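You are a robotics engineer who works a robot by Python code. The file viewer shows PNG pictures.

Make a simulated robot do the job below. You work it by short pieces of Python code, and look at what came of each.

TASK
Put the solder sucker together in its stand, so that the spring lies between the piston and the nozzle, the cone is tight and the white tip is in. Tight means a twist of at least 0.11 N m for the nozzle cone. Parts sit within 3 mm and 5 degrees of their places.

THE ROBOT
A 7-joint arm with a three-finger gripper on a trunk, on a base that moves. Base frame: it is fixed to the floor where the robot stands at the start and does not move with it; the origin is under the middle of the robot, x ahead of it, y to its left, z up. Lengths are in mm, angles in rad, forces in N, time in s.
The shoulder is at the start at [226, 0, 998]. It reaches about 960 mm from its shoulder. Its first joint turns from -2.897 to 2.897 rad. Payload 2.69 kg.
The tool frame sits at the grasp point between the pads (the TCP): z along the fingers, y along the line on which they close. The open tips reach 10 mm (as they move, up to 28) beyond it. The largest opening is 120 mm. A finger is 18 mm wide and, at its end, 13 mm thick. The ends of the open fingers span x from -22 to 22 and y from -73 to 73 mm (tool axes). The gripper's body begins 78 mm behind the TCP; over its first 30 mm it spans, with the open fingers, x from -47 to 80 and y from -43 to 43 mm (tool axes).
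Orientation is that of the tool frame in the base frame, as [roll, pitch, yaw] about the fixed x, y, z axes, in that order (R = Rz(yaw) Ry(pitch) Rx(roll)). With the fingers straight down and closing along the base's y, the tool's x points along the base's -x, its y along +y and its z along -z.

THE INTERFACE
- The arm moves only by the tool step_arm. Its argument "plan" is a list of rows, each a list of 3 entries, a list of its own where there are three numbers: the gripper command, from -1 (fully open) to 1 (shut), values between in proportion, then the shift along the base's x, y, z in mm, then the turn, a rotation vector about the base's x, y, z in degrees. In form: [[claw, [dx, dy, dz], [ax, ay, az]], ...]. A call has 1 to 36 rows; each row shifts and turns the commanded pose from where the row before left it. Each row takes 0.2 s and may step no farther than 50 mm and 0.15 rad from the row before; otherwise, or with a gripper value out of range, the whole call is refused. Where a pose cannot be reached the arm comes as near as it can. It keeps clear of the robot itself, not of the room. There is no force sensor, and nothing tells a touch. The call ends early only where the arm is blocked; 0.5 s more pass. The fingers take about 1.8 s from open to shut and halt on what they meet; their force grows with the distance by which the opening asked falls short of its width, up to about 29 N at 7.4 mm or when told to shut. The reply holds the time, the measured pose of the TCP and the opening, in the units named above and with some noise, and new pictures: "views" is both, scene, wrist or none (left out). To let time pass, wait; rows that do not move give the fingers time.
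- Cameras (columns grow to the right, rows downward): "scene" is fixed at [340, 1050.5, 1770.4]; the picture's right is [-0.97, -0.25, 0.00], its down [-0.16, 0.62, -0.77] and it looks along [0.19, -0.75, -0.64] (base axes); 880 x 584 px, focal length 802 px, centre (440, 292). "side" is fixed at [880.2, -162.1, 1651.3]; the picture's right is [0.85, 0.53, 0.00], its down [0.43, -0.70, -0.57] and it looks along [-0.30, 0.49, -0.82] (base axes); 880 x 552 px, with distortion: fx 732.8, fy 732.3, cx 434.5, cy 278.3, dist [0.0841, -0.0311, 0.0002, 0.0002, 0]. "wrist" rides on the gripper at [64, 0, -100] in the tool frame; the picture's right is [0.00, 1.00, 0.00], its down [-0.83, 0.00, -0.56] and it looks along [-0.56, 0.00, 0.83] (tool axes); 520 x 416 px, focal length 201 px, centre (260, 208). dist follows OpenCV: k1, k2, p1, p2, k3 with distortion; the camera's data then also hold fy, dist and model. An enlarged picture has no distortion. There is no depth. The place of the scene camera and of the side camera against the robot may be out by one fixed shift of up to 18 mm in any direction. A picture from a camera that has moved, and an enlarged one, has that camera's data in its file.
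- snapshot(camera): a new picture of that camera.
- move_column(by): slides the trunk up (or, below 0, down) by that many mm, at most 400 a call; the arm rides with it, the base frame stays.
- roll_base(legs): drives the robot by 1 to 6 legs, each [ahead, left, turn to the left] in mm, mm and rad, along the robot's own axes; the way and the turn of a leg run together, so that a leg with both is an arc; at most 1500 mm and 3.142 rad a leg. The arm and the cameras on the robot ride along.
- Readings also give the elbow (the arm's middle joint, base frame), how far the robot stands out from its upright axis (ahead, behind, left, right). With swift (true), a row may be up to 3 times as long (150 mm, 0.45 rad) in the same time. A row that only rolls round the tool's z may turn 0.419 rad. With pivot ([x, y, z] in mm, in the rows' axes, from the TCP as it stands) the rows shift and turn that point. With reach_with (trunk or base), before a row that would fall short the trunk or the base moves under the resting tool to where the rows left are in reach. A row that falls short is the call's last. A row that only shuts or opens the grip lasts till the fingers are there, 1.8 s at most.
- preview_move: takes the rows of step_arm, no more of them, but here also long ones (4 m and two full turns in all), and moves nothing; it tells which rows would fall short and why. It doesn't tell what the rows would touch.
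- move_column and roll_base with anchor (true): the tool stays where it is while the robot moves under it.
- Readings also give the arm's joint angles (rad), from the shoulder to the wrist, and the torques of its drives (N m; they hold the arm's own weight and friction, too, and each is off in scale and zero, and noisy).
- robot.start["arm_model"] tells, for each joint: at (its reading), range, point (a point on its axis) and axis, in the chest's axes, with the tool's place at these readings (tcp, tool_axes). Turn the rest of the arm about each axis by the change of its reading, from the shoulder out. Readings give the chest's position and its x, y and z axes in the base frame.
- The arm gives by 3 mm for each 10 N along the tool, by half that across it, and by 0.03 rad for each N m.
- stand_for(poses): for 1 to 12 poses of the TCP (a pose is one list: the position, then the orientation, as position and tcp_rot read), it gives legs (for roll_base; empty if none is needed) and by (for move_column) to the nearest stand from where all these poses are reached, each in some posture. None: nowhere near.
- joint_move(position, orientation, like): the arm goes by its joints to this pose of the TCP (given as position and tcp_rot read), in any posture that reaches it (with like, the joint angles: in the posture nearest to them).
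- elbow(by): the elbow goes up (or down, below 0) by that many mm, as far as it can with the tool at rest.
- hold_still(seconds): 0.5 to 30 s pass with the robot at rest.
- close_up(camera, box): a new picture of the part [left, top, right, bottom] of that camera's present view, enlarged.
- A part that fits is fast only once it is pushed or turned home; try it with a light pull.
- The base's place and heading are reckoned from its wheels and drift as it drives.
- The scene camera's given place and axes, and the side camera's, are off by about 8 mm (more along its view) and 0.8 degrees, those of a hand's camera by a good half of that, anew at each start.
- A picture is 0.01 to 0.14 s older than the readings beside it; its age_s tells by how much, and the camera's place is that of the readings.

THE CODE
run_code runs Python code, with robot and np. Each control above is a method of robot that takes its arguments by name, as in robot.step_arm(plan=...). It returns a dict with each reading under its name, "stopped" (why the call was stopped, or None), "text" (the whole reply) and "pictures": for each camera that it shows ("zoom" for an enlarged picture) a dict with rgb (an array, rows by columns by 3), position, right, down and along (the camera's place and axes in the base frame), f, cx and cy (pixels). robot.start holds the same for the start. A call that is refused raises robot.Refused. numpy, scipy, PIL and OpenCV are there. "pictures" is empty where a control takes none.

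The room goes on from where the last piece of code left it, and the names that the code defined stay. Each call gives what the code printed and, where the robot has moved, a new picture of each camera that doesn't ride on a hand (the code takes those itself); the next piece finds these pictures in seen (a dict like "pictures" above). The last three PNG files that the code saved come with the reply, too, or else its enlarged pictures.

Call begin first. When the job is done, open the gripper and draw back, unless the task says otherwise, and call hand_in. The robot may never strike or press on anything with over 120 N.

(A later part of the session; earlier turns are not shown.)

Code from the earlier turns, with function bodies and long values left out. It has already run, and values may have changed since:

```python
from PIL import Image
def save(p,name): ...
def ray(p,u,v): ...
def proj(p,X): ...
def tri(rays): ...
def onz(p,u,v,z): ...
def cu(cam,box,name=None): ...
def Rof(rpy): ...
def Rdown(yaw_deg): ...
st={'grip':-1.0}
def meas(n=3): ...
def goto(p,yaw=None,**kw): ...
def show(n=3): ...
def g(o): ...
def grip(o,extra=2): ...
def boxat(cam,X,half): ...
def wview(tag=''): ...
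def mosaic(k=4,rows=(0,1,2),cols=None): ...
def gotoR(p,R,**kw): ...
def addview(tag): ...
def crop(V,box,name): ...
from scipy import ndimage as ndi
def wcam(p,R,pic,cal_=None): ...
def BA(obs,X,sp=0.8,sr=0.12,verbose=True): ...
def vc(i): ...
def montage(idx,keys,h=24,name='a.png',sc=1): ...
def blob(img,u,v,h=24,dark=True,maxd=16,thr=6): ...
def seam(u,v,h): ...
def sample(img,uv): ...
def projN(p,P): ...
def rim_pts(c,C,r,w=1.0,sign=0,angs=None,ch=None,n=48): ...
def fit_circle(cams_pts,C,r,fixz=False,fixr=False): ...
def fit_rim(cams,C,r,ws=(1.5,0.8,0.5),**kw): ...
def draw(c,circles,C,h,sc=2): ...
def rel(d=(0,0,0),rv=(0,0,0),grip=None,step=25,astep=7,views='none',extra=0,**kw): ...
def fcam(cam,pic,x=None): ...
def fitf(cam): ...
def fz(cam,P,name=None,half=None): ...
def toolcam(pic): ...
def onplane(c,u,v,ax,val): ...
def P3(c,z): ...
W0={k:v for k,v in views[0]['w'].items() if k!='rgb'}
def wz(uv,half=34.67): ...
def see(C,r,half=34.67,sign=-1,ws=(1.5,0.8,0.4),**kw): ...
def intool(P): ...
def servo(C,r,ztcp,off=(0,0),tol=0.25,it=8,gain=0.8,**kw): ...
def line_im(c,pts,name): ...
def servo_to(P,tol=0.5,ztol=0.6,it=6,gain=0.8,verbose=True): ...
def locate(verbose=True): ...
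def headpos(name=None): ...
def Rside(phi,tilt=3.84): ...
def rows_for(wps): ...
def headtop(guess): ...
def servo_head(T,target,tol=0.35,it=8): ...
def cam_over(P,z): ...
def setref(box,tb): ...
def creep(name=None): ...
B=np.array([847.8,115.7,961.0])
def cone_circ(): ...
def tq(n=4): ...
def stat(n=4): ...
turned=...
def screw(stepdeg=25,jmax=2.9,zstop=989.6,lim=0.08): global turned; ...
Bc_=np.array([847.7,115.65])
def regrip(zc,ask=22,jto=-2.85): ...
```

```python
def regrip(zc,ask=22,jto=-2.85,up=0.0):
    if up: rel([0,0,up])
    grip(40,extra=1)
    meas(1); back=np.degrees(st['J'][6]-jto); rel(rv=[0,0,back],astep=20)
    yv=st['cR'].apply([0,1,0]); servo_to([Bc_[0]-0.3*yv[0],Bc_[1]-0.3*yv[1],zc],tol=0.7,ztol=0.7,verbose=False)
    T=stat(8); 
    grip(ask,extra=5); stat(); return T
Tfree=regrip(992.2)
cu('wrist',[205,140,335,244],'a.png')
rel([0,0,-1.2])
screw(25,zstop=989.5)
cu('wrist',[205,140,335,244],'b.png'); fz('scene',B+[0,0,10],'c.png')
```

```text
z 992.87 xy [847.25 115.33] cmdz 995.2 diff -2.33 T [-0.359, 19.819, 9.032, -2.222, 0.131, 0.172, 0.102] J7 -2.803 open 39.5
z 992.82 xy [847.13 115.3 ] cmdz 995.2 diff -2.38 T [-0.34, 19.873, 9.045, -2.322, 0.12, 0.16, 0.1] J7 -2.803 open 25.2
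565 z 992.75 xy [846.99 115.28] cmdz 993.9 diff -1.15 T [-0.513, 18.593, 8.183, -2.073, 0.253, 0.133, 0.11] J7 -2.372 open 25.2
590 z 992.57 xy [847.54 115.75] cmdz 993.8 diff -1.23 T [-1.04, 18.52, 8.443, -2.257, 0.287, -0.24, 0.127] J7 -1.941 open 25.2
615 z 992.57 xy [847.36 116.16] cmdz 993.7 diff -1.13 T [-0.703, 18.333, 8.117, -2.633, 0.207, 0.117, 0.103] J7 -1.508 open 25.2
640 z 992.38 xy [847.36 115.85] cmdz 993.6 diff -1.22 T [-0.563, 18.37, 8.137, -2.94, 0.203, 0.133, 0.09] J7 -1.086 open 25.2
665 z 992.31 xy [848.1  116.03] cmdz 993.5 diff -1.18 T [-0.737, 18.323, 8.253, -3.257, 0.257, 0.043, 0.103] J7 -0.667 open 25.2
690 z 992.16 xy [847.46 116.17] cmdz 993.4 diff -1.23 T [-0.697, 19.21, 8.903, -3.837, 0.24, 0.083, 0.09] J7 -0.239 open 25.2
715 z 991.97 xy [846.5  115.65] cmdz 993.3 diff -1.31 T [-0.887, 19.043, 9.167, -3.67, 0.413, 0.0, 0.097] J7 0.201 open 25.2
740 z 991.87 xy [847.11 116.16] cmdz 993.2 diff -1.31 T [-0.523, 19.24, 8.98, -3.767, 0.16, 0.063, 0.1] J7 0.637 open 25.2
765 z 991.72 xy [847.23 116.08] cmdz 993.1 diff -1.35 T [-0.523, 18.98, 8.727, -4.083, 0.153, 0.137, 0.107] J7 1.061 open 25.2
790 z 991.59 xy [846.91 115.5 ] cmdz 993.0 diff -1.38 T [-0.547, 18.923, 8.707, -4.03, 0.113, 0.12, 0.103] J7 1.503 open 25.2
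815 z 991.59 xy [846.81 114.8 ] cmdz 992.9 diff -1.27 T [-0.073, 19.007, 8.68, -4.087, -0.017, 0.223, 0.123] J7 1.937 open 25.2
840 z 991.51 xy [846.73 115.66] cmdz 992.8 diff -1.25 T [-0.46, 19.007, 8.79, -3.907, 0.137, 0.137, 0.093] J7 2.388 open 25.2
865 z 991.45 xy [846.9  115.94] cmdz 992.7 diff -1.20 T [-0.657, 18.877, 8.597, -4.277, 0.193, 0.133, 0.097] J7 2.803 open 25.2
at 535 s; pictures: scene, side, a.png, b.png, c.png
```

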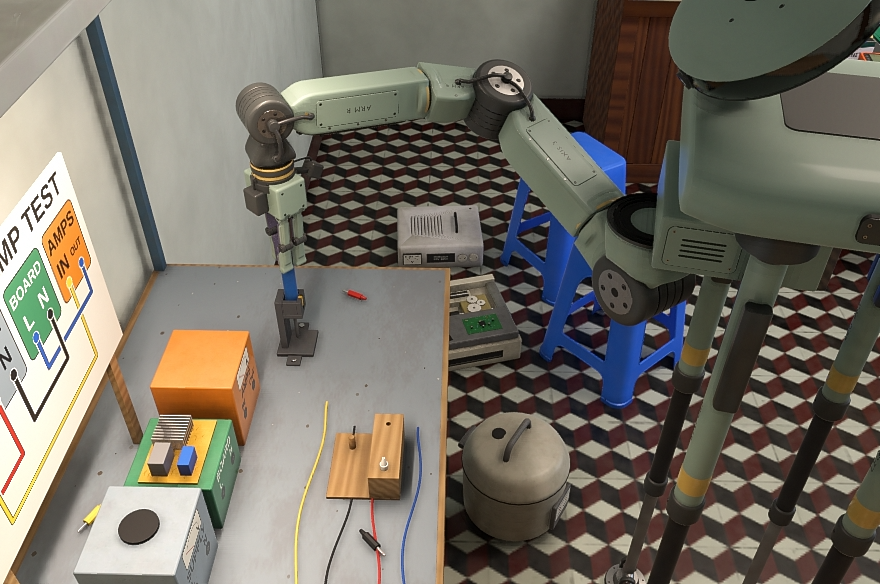

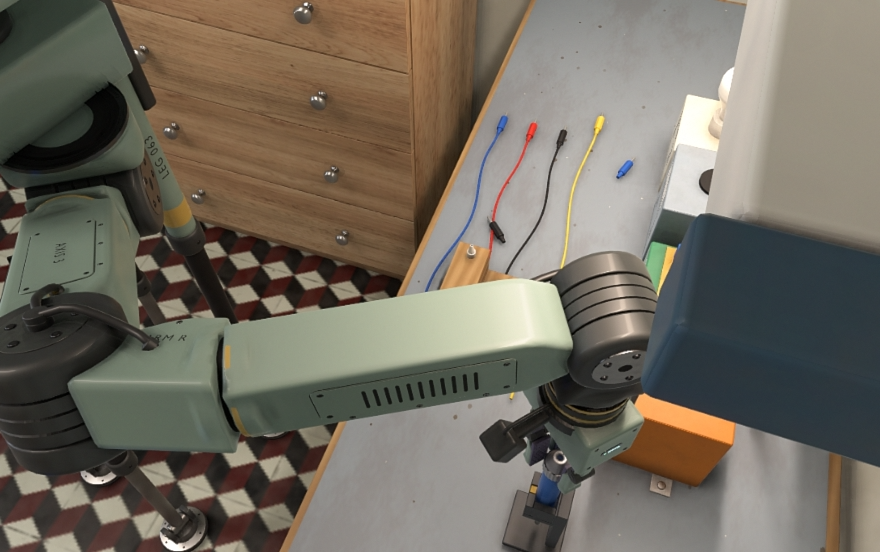

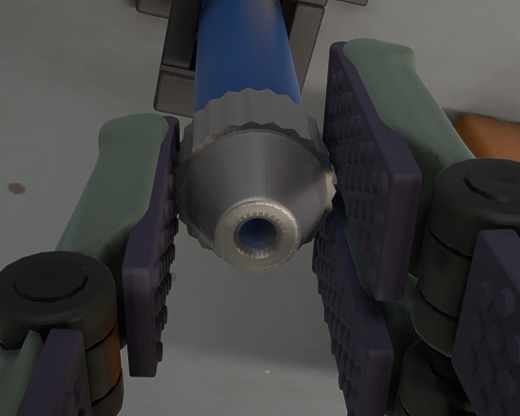

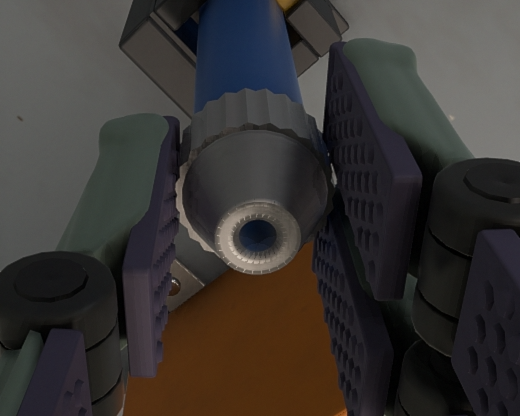

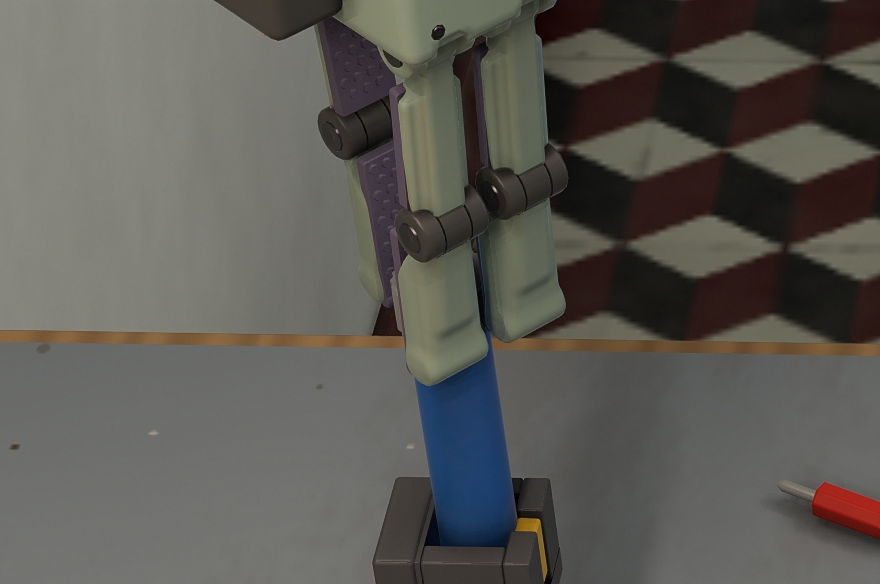

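```python
Tfree=regrip(990.6,up=0.8)
cu('wrist',[205,140,335,244],'a.png')
rel([0,0,-1.2])
def screw2(stepdeg,nmax,lim,n=3,base=0.10):
    global turned
    for i in range(nmax):
        if st['J'][6]+np.radians(stepdeg)>2.9: print('limit'); return False
        rel([0,0,-1.5*stepdeg/360],rv=[0,0,-stepdeg],astep=3); turned+=stepdeg
        T=tq(n); print(turned,'T7 %.3f'%T[6],'T2 %.2f'%T[1],'J7 %.3f'%st['J'][6])
        if T[6]-base>lim:
            T=tq(6)
            if T[6]-base>lim*0.8: print('rise %.3f'%T[6]); return True
    return False
screw2(10,32,0.045); stat()
cu('wrist',[205,140,335,244],'b.png'); fz('scene',B+[0,0,10],'c.png')
```

```text
z 990.31 xy [848.   114.81] cmdz 991.2 diff -0.91 T [-0.317, 19.795, 9.062, -2.355, 0.131, 0.148, 0.095] J7 -2.793 open 39.6
z 990.35 xy [847.99 114.78] cmdz 991.2 diff -0.88 T [-0.308, 20.0, 9.08, -2.328, 0.115, 0.16, 0.09] J7 -2.793 open 25.6
875 T7 0.113 T2 18.30 J7 -2.616
885 T7 0.113 T2 18.11 J7 -2.446
895 T7 0.103 T2 18.63 J7 -2.274
905 T7 0.123 T2 18.57 J7 -2.101
915 T7 0.120 T2 17.84 J7 -1.932
925 T7 0.120 T2 18.40 J7 -1.761
935 T7 0.093 T2 17.66 J7 -1.590
945 T7 0.090 T2 18.16 J7 -1.415
955 T7 0.137 T2 18.42 J7 -1.250
965 T7 0.110 T2 19.13 J7 -1.079
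975 T7 0.120 T2 19.35 J7 -0.909
985 T7 0.110 T2 18.35 J7 -0.738
995 T7 0.110 T2 17.44 J7 -0.567
1005 T7 0.087 T2 19.17 J7 -0.399
1015 T7 0.100 T2 18.26 J7 -0.216
1025 T7 0.103 T2 18.03 J7 -0.049
1035 T7 0.090 T2 18.96 J7 0.127
1045 T7 0.107 T2 19.19 J7 0.308
1055 T7 0.073 T2 18.13 J7 0.474
1065 T7 0.147 T2 18.89 J7 0.648
rise 0.138
z 989.27 xy [846.41 115.27] cmdz 989.2 diff 0.08 T [-0.238, 19.06, 8.6, -4.355, 0.04, 0.188, 0.148] J7 0.648 open 25.2
at 610 s; pictures: scene, side, a.png, b.png, c.png
```

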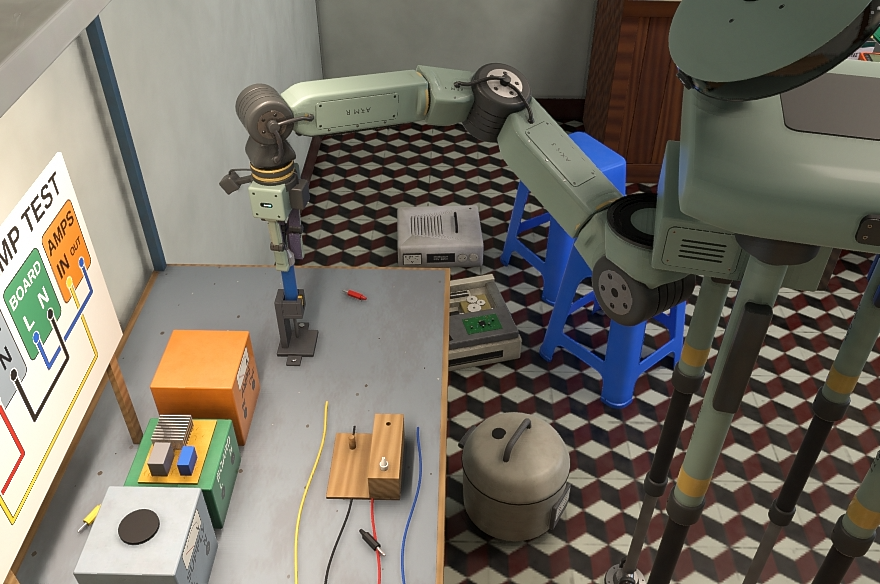

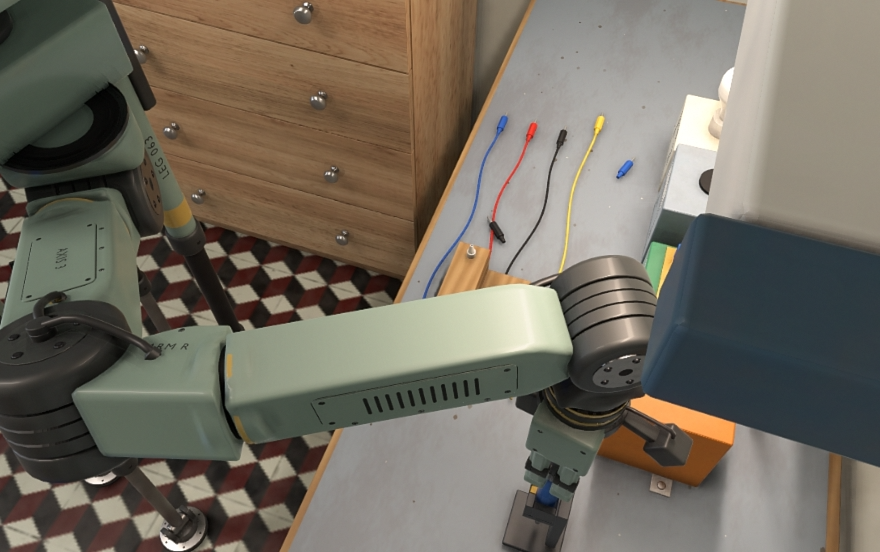

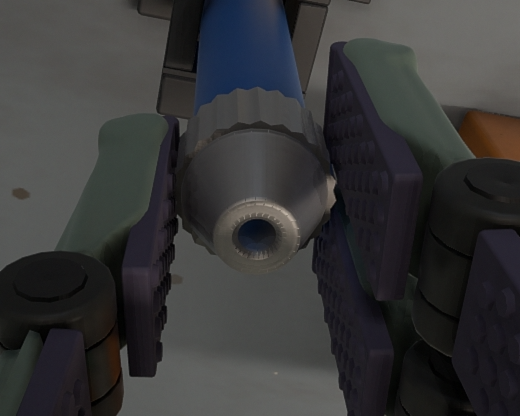

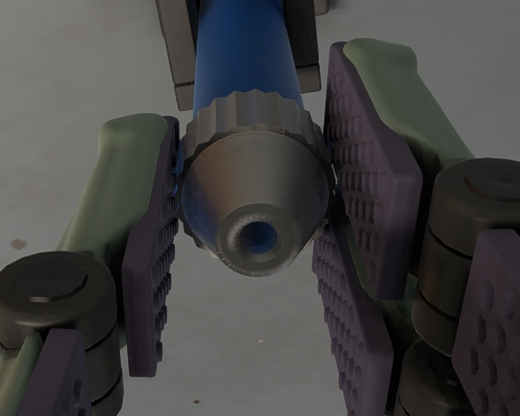

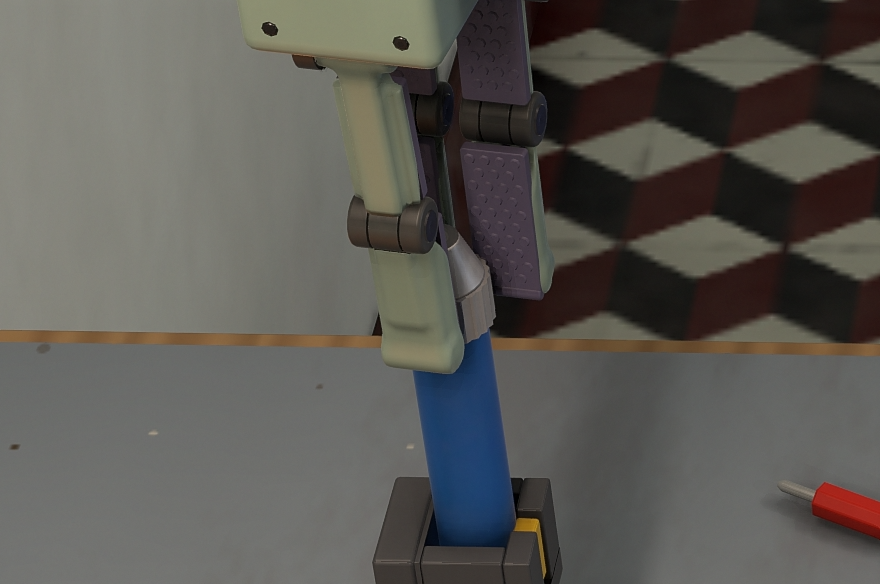

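```python
log=[]
for i in range(14):
    rel(rv=[0,0,-2]); turned+=2; T=tq(8); log.append((turned,T[6]-0.095)); print(turned,'net %.3f'%(T[6]-0.095),'T2 %.2f'%T[1],'J7 %.3f'%st['J'][6],'open %.1f'%st['open'])
    if T[6]-0.095>0.16: break
cu('wrist',[205,140,335,244],'b.png'); fz('scene',B+[0,0,-20],'c.png')
```

```text
1067 net 0.075 T2 19.18 J7 0.675 open 25.2
1069 net 0.066 T2 19.27 J7 0.717 open 25.2
1071 net 0.065 T2 18.18 J7 0.756 open 25.2
1073 net 0.082 T2 19.18 J7 0.787 open 25.2
1075 net 0.079 T2 19.19 J7 0.822 open 25.2
1077 net 0.050 T2 19.19 J7 0.853 open 25.2
1079 net 0.049 T2 19.08 J7 0.890 open 25.2
1081 net 0.049 T2 18.21 J7 0.920 open 25.0
1083 net 0.079 T2 19.14 J7 0.956 open 24.9
1085 net 0.084 T2 19.26 J7 0.998 open 24.9
1087 net 0.092 T2 18.16 J7 1.035 open 25.3
1089 net 0.101 T2 18.20 J7 1.065 open 25.3
1091 net 0.107 T2 19.21 J7 1.101 open 25.3
1093 net 0.086 T2 18.15 J7 1.140 open 25.3
at 674 s; pictures: scene, side, b.png, c.png
```

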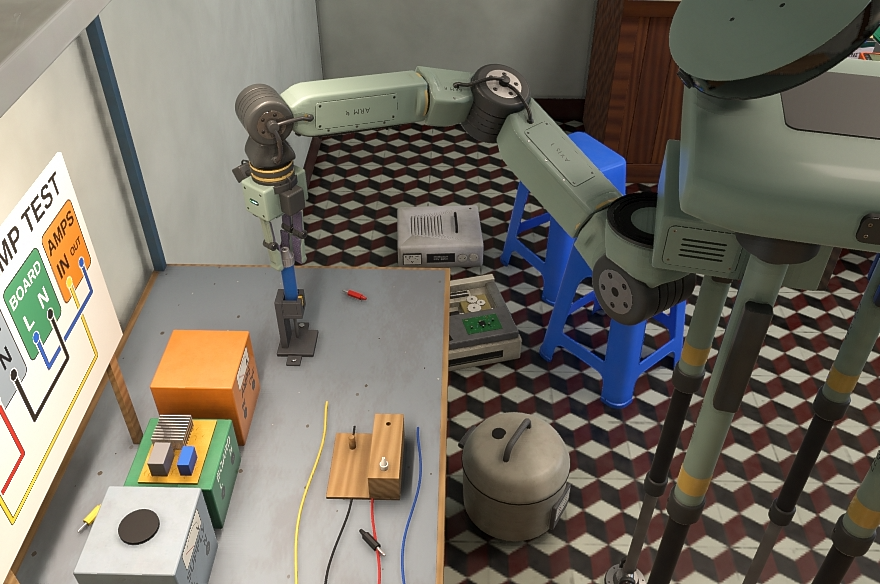

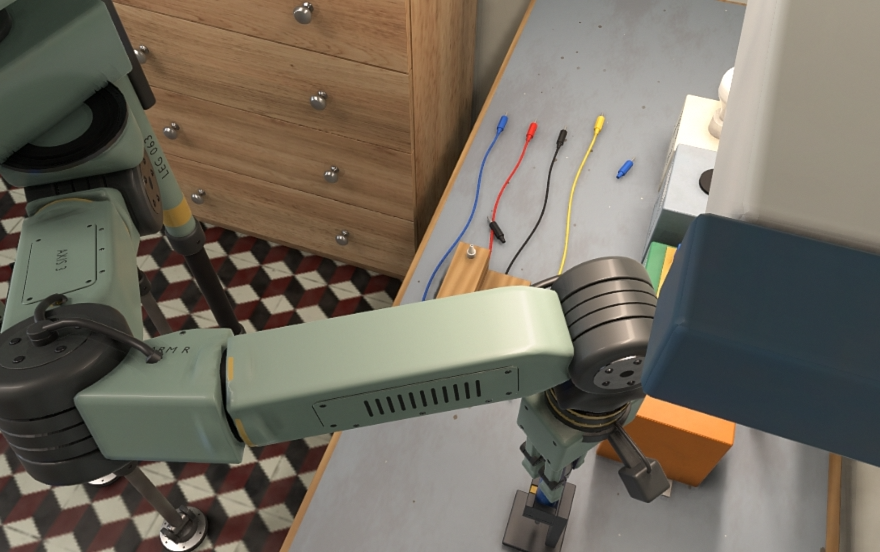

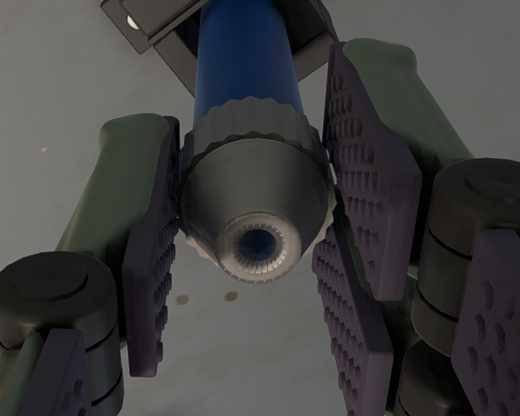

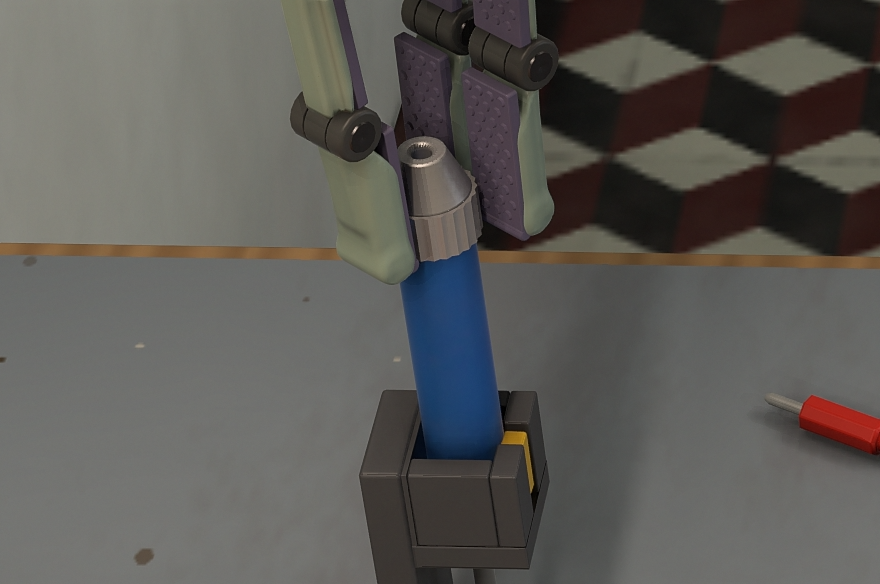

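```python
grip(40,extra=1); rel([0,0,1.5],rv=[0,0,-22]); 
def conetop(g0=None):
    a=fcam('scene',fz('scene',B+[0,0,10]))
    return a
yv=st['cR'].apply([0,1,0]); servo_to([Bc_[0]-0.3*yv[0],Bc_[1]-0.3*yv[1],990.3],tol=0.6,ztol=0.7,it=8)
Tfree=tq(20); print('free',Tfree[6])
sa=conetop(); wa=wcam(st['pe'],st['Re'],wz(proj(wcam(st['pe'],st['Re'],W0),B+[0,0,15])))
Ch,rh,e=fit_rim([sa,wa],B+[0,0,25.6],2.9,sign=1,ws=(1,0.6,0.4)); print('cone hole',Ch,rh,e)
circ=[(Ch,rh),(P3(Ch,961),13.4),(P3(Ch,975),13.4)]
Image.fromarray(np.hstack([draw(sa,circ,B+[0,0,12],80,sc=3),draw(wa,circ,B+[0,0,14],240,sc=1)])).save('a.png')
def knurl(a,C=None):
    C=Ch if C is None else C
    az=np.arctan2(a['position'][1]-C[1],a['position'][0]-C[0]); th=az+np.radians(np.linspace(-45,45,181))
    zs=np.linspace(965,972,8)
    P=np.stack([C[0]+13*np.cos(th)[:,None]+0*zs,C[1]+13*np.sin(th)[:,None]+0*zs,zs+0*th[:,None]],-1)
    I=sample(a['rgb'],projN(a,P)).mean((1,2)); I=(I-ndi.gaussian_filter1d(I,15))*np.hanning(len(I))
    return [(n,round(float(abs((I*np.exp(-1j*n*th)).sum())))) for n in (20,22,24,26,28)], -np.degrees(np.angle((I*np.exp(-24j*th)).sum()))/24
print(knurl(sa))
```

```text
tcp [848.37 115.67 990.62] err [-0.45  0.19 -0.32] open 39.8
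free 0.09400000000000001
cone hole [847.4  115.84 987.18] 3.45725616372169 0.16734827521306284
([(20, 238), (22, 190), (24, 88), (26, 79), (28, 116)], np.float64(5.734959942789595))
at 687 s; pictures: scene, side, a.png
```

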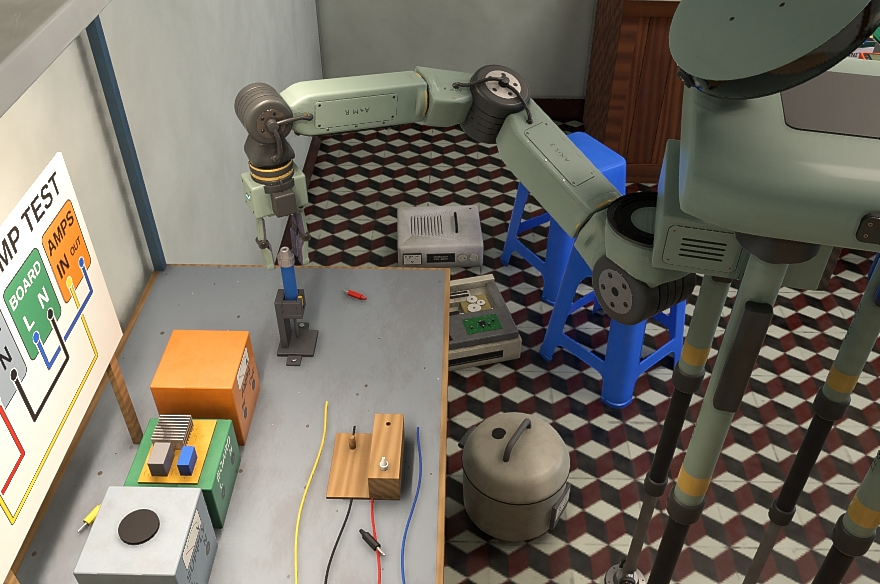

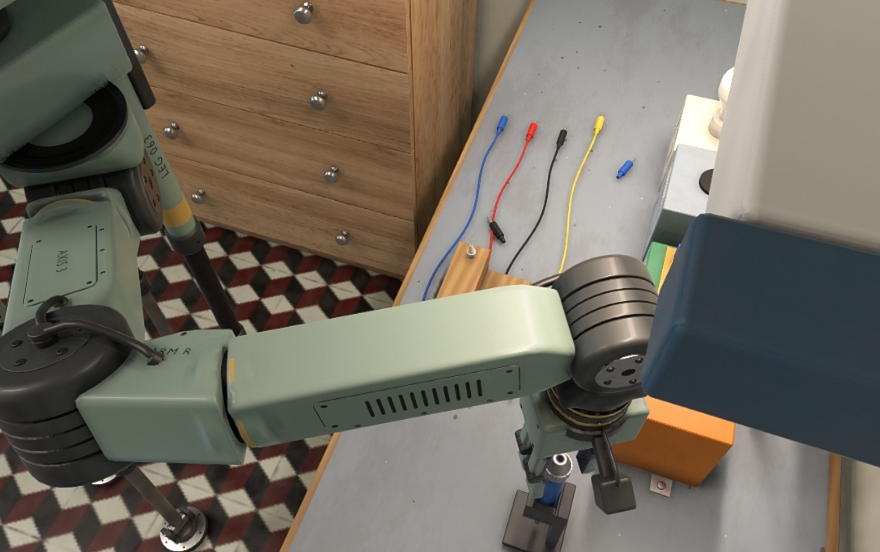

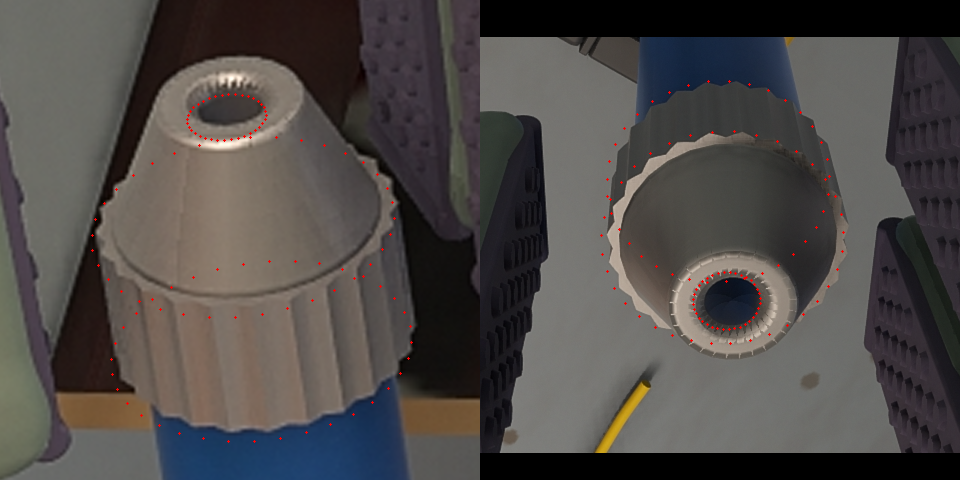

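```python
T7_0=0.094
grip(30,extra=1); rel(grip=1.0,extra=4); T=stat(8)
crops=[]
def kc():
    a=fcam('scene',fz('scene',B+[0,0,10])); return draw(a,[],B+[0,0,8],55,sc=2)
crops.append(kc())
for i in range(11):
    rel(rv=[0,0,-2]); turned+=2; T=tq(8); print(turned,'net %.3f'%(T[6]-T7_0),'T2 %.2f'%T[1],'J7 %.3f'%st['J'][6],'open %.1f'%st['open']); crops.append(kc())
    if T[6]-T7_0>0.175: break
while len(crops)%6: crops.append(0*crops[0])
Image.fromarray(np.vstack([np.hstack(crops[i:i+6]) for i in range(0,len(crops),6)])).save('a.png')
cu('wrist',[205,140,335,244],'b.png')
```

```text
z 990.47 xy [848.22 115.11] cmdz 990.7 diff -0.23 T [-0.591, 19.221, 8.899, -3.874, 0.174, 0.131, 0.116] J7 1.525 open 25.4
1095 net 0.141 T2 18.92 J7 1.557 open 25.4
1097 net 0.152 T2 19.09 J7 1.590 open 25.4
1099 net 0.161 T2 19.12 J7 1.621 open 25.4
1101 net 0.179 T2 19.06 J7 1.654 open 25.4
at 712 s; pictures: scene, side, a.png, b.png
```

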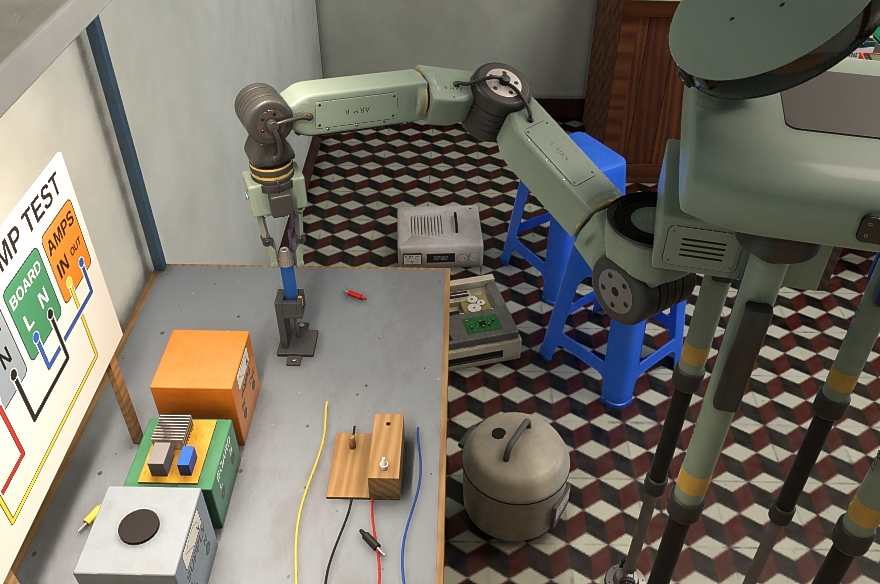

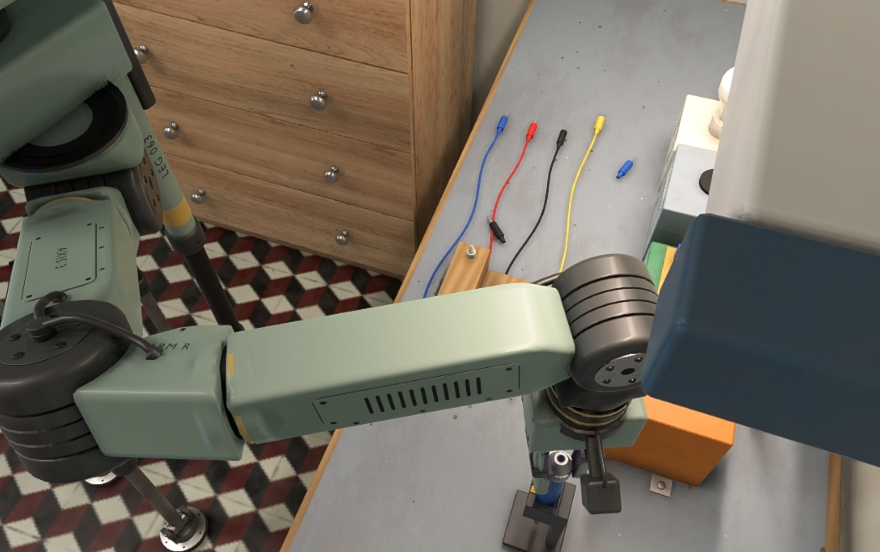

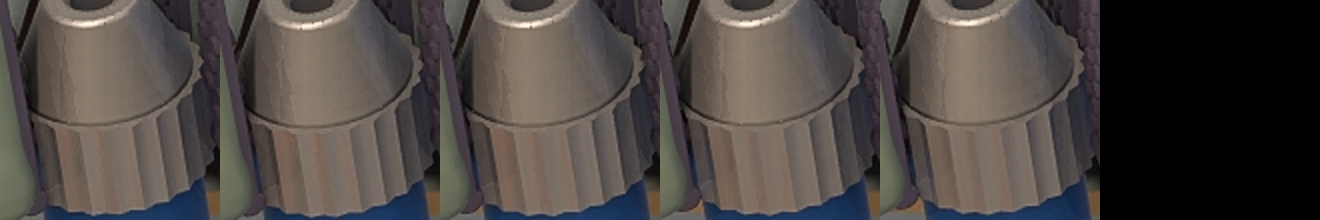

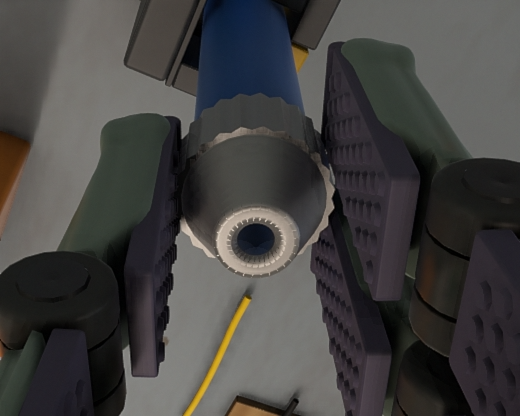

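```python
T=tq(16); print('net held %.3f'%(T[6]-T7_0))
grip(40,extra=2); T=tq(12); print('free %.3f'%T[6])
rel([0,0,45],step=10); locate()
sa=fcam('scene',fz('scene',B+[0,0,-20],'a.png')); wa=wcam(st['pe'],st['Re'],wz(proj(wcam(st['pe'],st['Re'],W0),B+[0,0,15]))); save(wa,'b.png')
```

```text
net held 0.160
free 0.095
loc [ 846.52  114.25 1036.02] sd [0.15 0.35 0.15] yaw,tx,ty [125.8   -0.01  -0.24] | cmd [ 846.71  110.99 1035.69] meas [ 845.3  115.5 1036.2] n 10 maxres 0.25 open 39.9
at 729 s; pictures: scene, side, a.png, b.png
```

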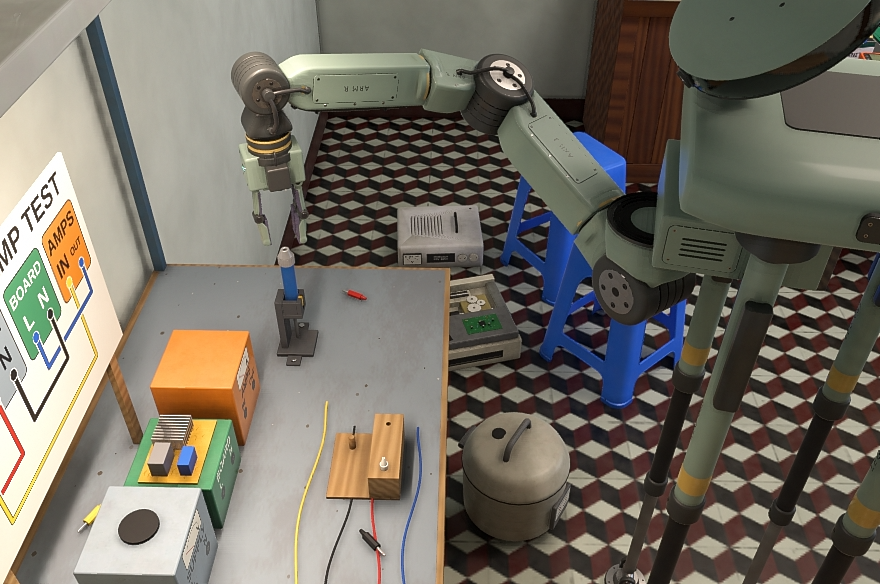

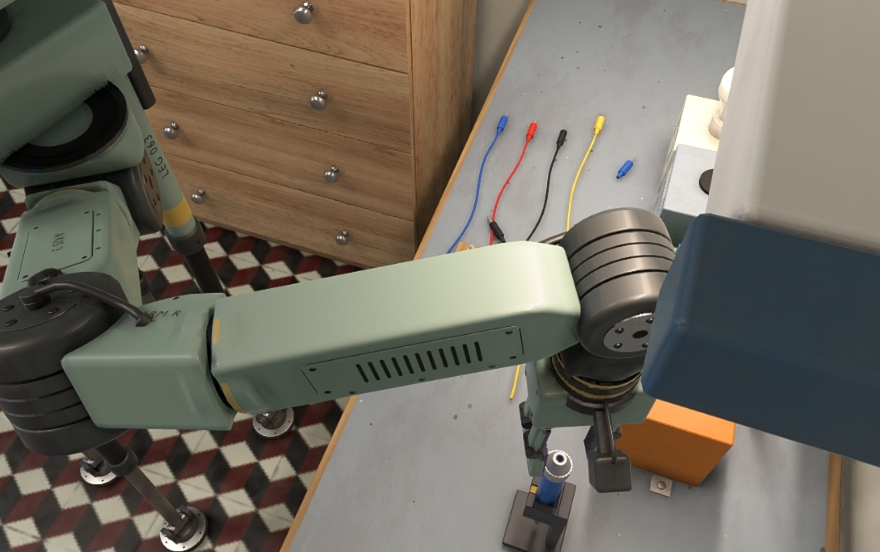

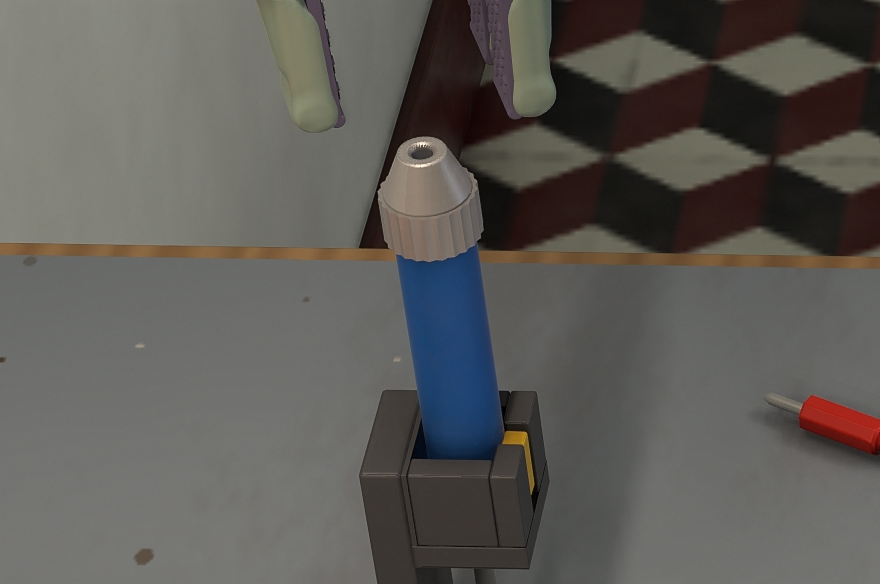

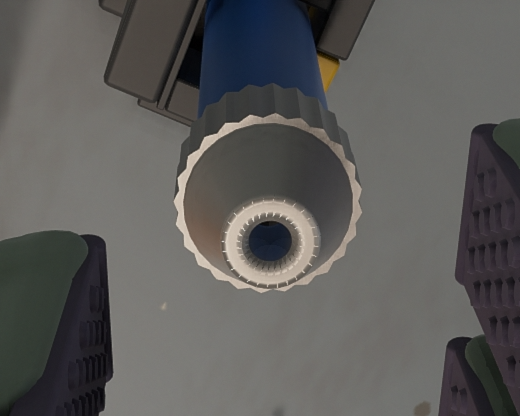

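```python
yv=st['cR'].apply([0,1,0]); servo_to([Bc_[0]-0.3*yv[0],Bc_[1]-0.3*yv[1],1010],tol=1,ztol=2,verbose=False)
servo_to([Bc_[0]-0.3*yv[0],Bc_[1]-0.3*yv[1],990.3],tol=0.6,ztol=0.7,it=8,verbose=False)
grip(30,extra=1); rel(grip=1.0,extra=4); T=stat(8); crops=[kc()]
for i in range(8):
    rel(rv=[0,0,-1.5]); turned+=1.5; T=tq(14); print(turned,'net %.3f'%(T[6]-T7_0),'T2 %.2f'%T[1],'J7 %.3f'%st['J'][6],'open %.1f'%st['open']); crops.append(kc())
    if T[6]-T7_0>0.188: break
while len(crops)%5: crops.append(0*crops[0])
Image.fromarray(np.vstack([np.hstack(crops[i:i+5]) for i in range(0,len(crops),5)])).save('a.png')
grip(40,extra=2); T=tq(12); print('free %.3f'%T[6])
rel([0,0,45],step=10)
```

```text
z 989.83 xy [848.17 115.98] cmdz 989.8 diff -0.01 T [-0.451, 19.141, 8.821, -4.164, 0.079, 0.196, 0.106] J7 1.663 open 25.1
1102.5 net 0.137 T2 19.05 J7 1.684 open 25.1
1104.0 net 0.191 T2 18.85 J7 1.709 open 25.1
free 0.103
at 767 s; pictures: scene, side, a.png
```

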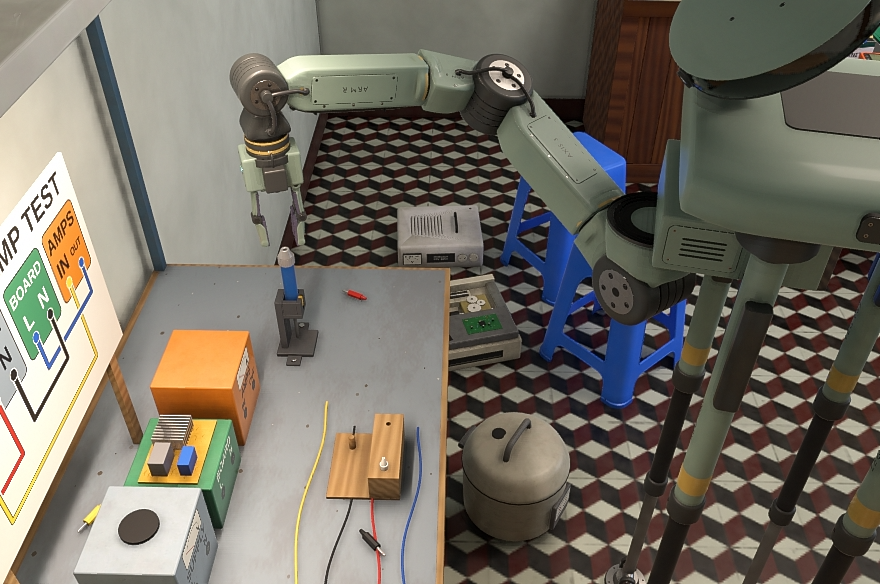

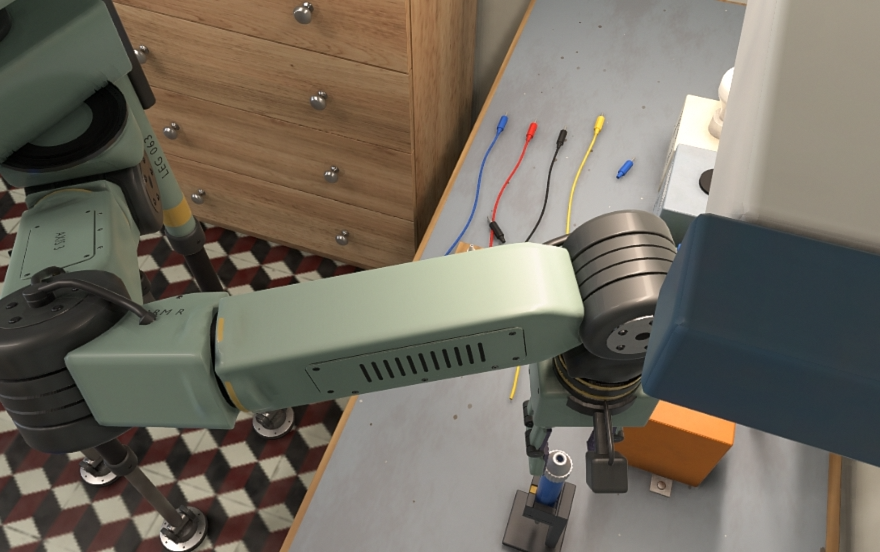

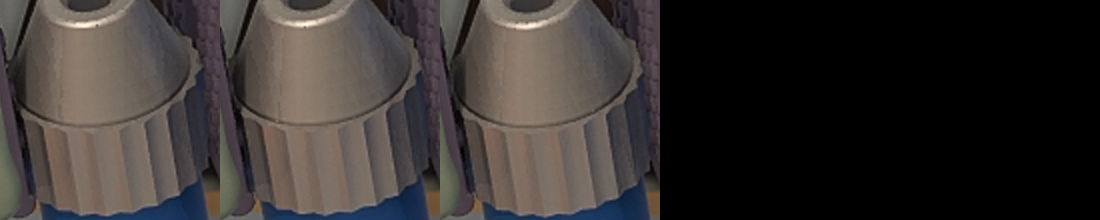

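```python
goto([800,170,1050],-150,astep=8); goto([700,300,1000],-68,astep=8,grip=g(24)); goto([605,369,930])
Tp=np.array([605.36,373.55,853.07]); yv=Rdown(-68).apply([0,1,0])
servo_to([Tp[0]-0.75*yv[0],Tp[1]-0.75*yv[1],890],tol=0.8,ztol=1.5); print(st['n'])
Cf,rf,e,wa=see(Tp,1.0,sign=1,ws=(0.6,0.4)); print(Cf,rf,e)
sa=fcam('scene',fz('scene',Tp-[0,0,10]))
circ=[(P3(Tp,830.5),6),(P3(Tp,839),6),(Tp,1.9)]
Image.fromarray(np.hstack([draw(sa,circ,Tp-[0,0,12],60,sc=4),draw(wa,circ,Tp-[0,0,12],120,sc=2)])).save('a.png')
```

```text
tcp [604.39 375.19 931.26] err [  0.27  -1.93 -41.26] open 24.1
  tcp [604.54 372.29 889.65] err [0.13 0.98 0.35] open 24.1
  tcp [604.56 372.28 889.68] err [0.11 0.99 0.32] open 24.1
  tcp [604.31 373.27 888.65] err [ 0.35 -0.    1.35] open 24.1
3
[605.18 373.59 853.07] 1.0365084534898228 0.017475851488070293
at 779 s; pictures: scene, side, a.png
```

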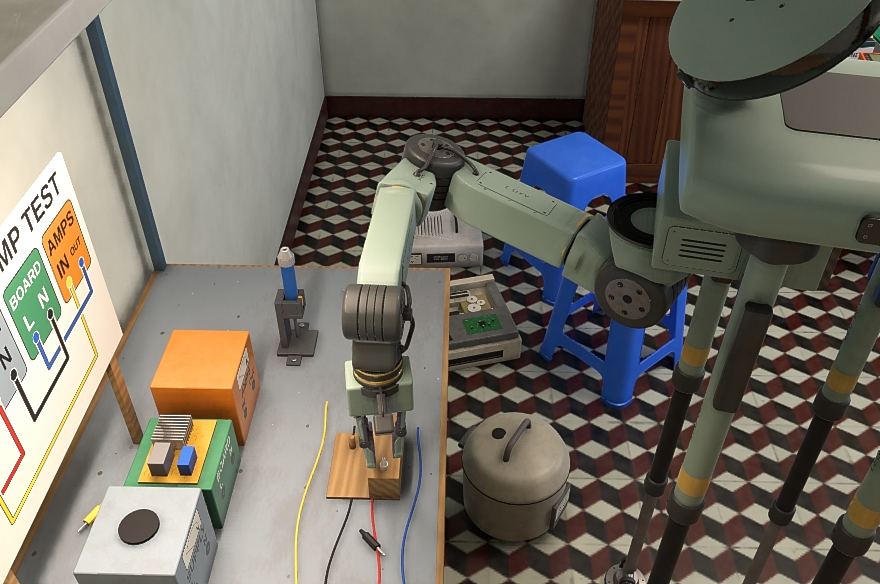

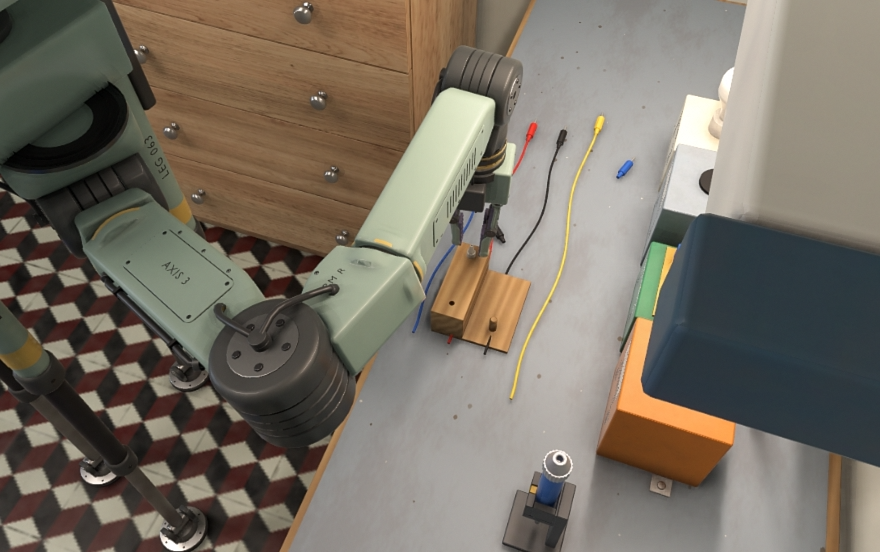

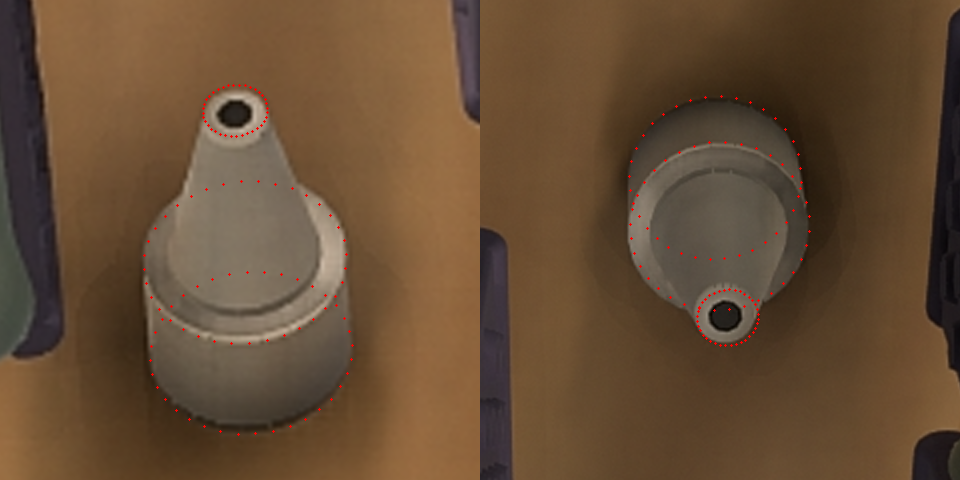

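```python
grip(20)
rel([0.3,0,-18],step=5)
ok=servo(Tp,1.0,859.4,off=(0,0.7),tol=0.4,it=10,sign=1,ws=(0.9,0.6,0.4)); print(ok,st['n'])
cu('wrist',[225,150,305,214],'a.png'); fz('scene',Tp-[0,0,10],'b.png')
```

```text
tool [ 0.05 -0.05 18.74] r 1.04 e 0.02 err [ -0.71  -0.23 -12.41] tcp [605.27 373.53 871.81]
  tool [-0.94  0.8   6.72] r 1.04 e 0.02 err [ 0.44 -0.83 -0.4 ] tcp [604.09 374.15 859.8 ]
  tool [1.1  1.08 6.19] r 1.04 e 0.01 err [-0.06  1.16  0.14] tcp [604.52 372.22 859.26]
  tool [ 0.17 -0.06  6.21] r 1.04 e 0.02 err [-0.77 -0.12  0.12] tcp [605.22 373.51 859.28]
  tool [0.11 0.66 6.14] r 1.04 e 0.02 err [-0.08  0.08  0.19] tcp [604.59 373.37 859.21]
True 3
at 785 s; pictures: scene, side, a.png, b.png
```

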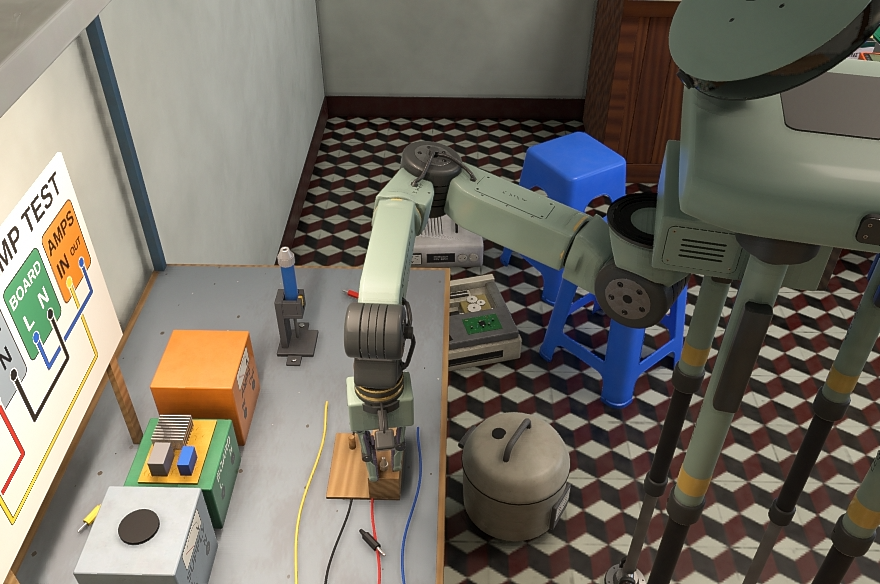

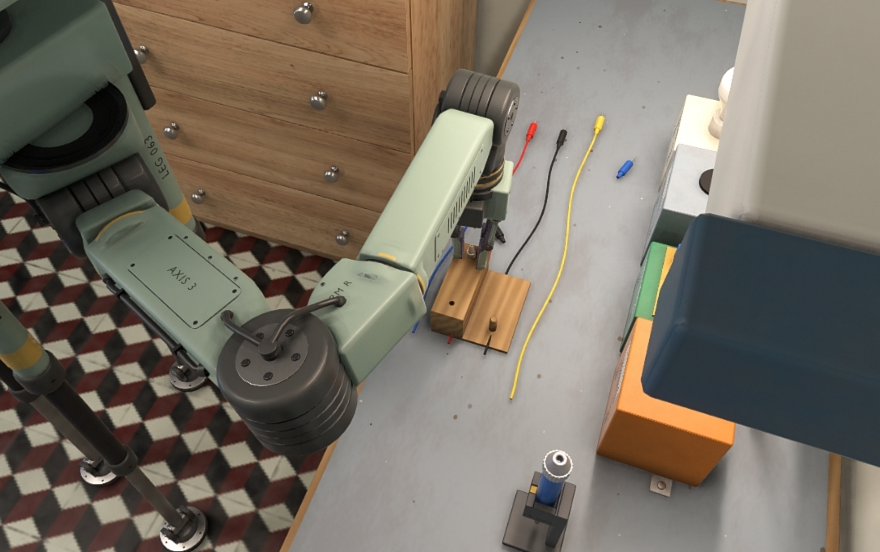

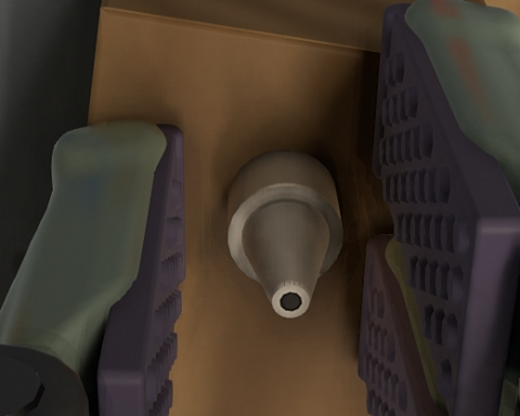

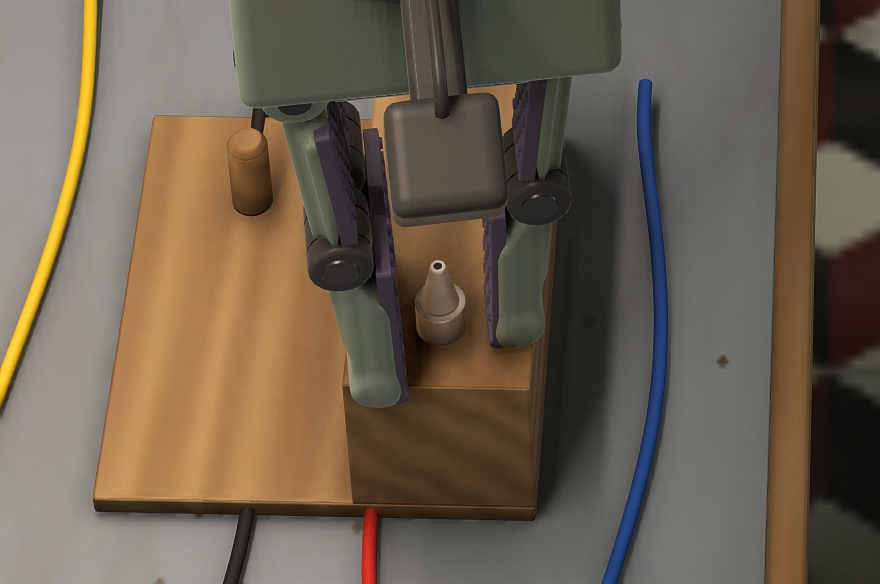

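```python
grip(14,extra=1); rel(grip=1.0,extra=4); locate(); print(st['T'])
def apex(zt=6.14):
    z=cu('wrist',[225,150,305,214]); c=toolcam(z); q=st.get('apex',np.array([0.1,0.7,zt]))
    u,v=proj(c,q); t=z['rgb'].astype(float).mean(-1)
    k=ndi.gaussian_filter(t,4)-ndi.gaussian_filter(t,10); u0,v0=int(u),int(v); sub=k[v0-25:v0+26,u0-25:u0+26]
    j=np.unravel_index(sub.argmin(),sub.shape); m=np.clip(-sub-0.6*(-sub.min()),0,None); yy,xx=np.mgrid[:51,:51]; m=m*(np.hypot(xx-j[1],yy-j[0])<9)
    uv=np.array([(m*xx).sum(),(m*yy).sum()])/m.sum()+[u0-25+.5,v0-25+.5]
    st['apex']=onplane(c,*uv,2,zt); st['az']=z; print('  apex px',uv,'tool',st['apex'],'open',st['last']['opening']); return st['last']['opening']
apex(); save(st['az'],'a.png')
rel([0,0,3],step=1.5); apex(); robot.hold_still(seconds=8); apex(); save(st['az'],'b.png')
fz('scene',Tp-[0,0,10],'c.png')
```

```text
loc [604.2  373.67 858.75] sd [0.15 0.09 0.08] yaw,tx,ty [-67.85   0.05  -0.02] | cmd [604.83 369.01 858.67] meas [604.2 373.9 860.3] n 3 maxres 0.06 open 10.1
[-0.25 15.02  9.31 -2.55  0.07  0.15  0.07]
  apex px [293.36 304.91] tool [-0.24  0.91  6.14] open 10.1
  apex px [293.53 305.1 ] tool [-0.26  0.92  6.14] open 10.1
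  apex px [293.53 305.09] tool [-0.26  0.92  6.14] open 10.1
at 797 s; pictures: scene, side, a.png, b.png, c.png
```

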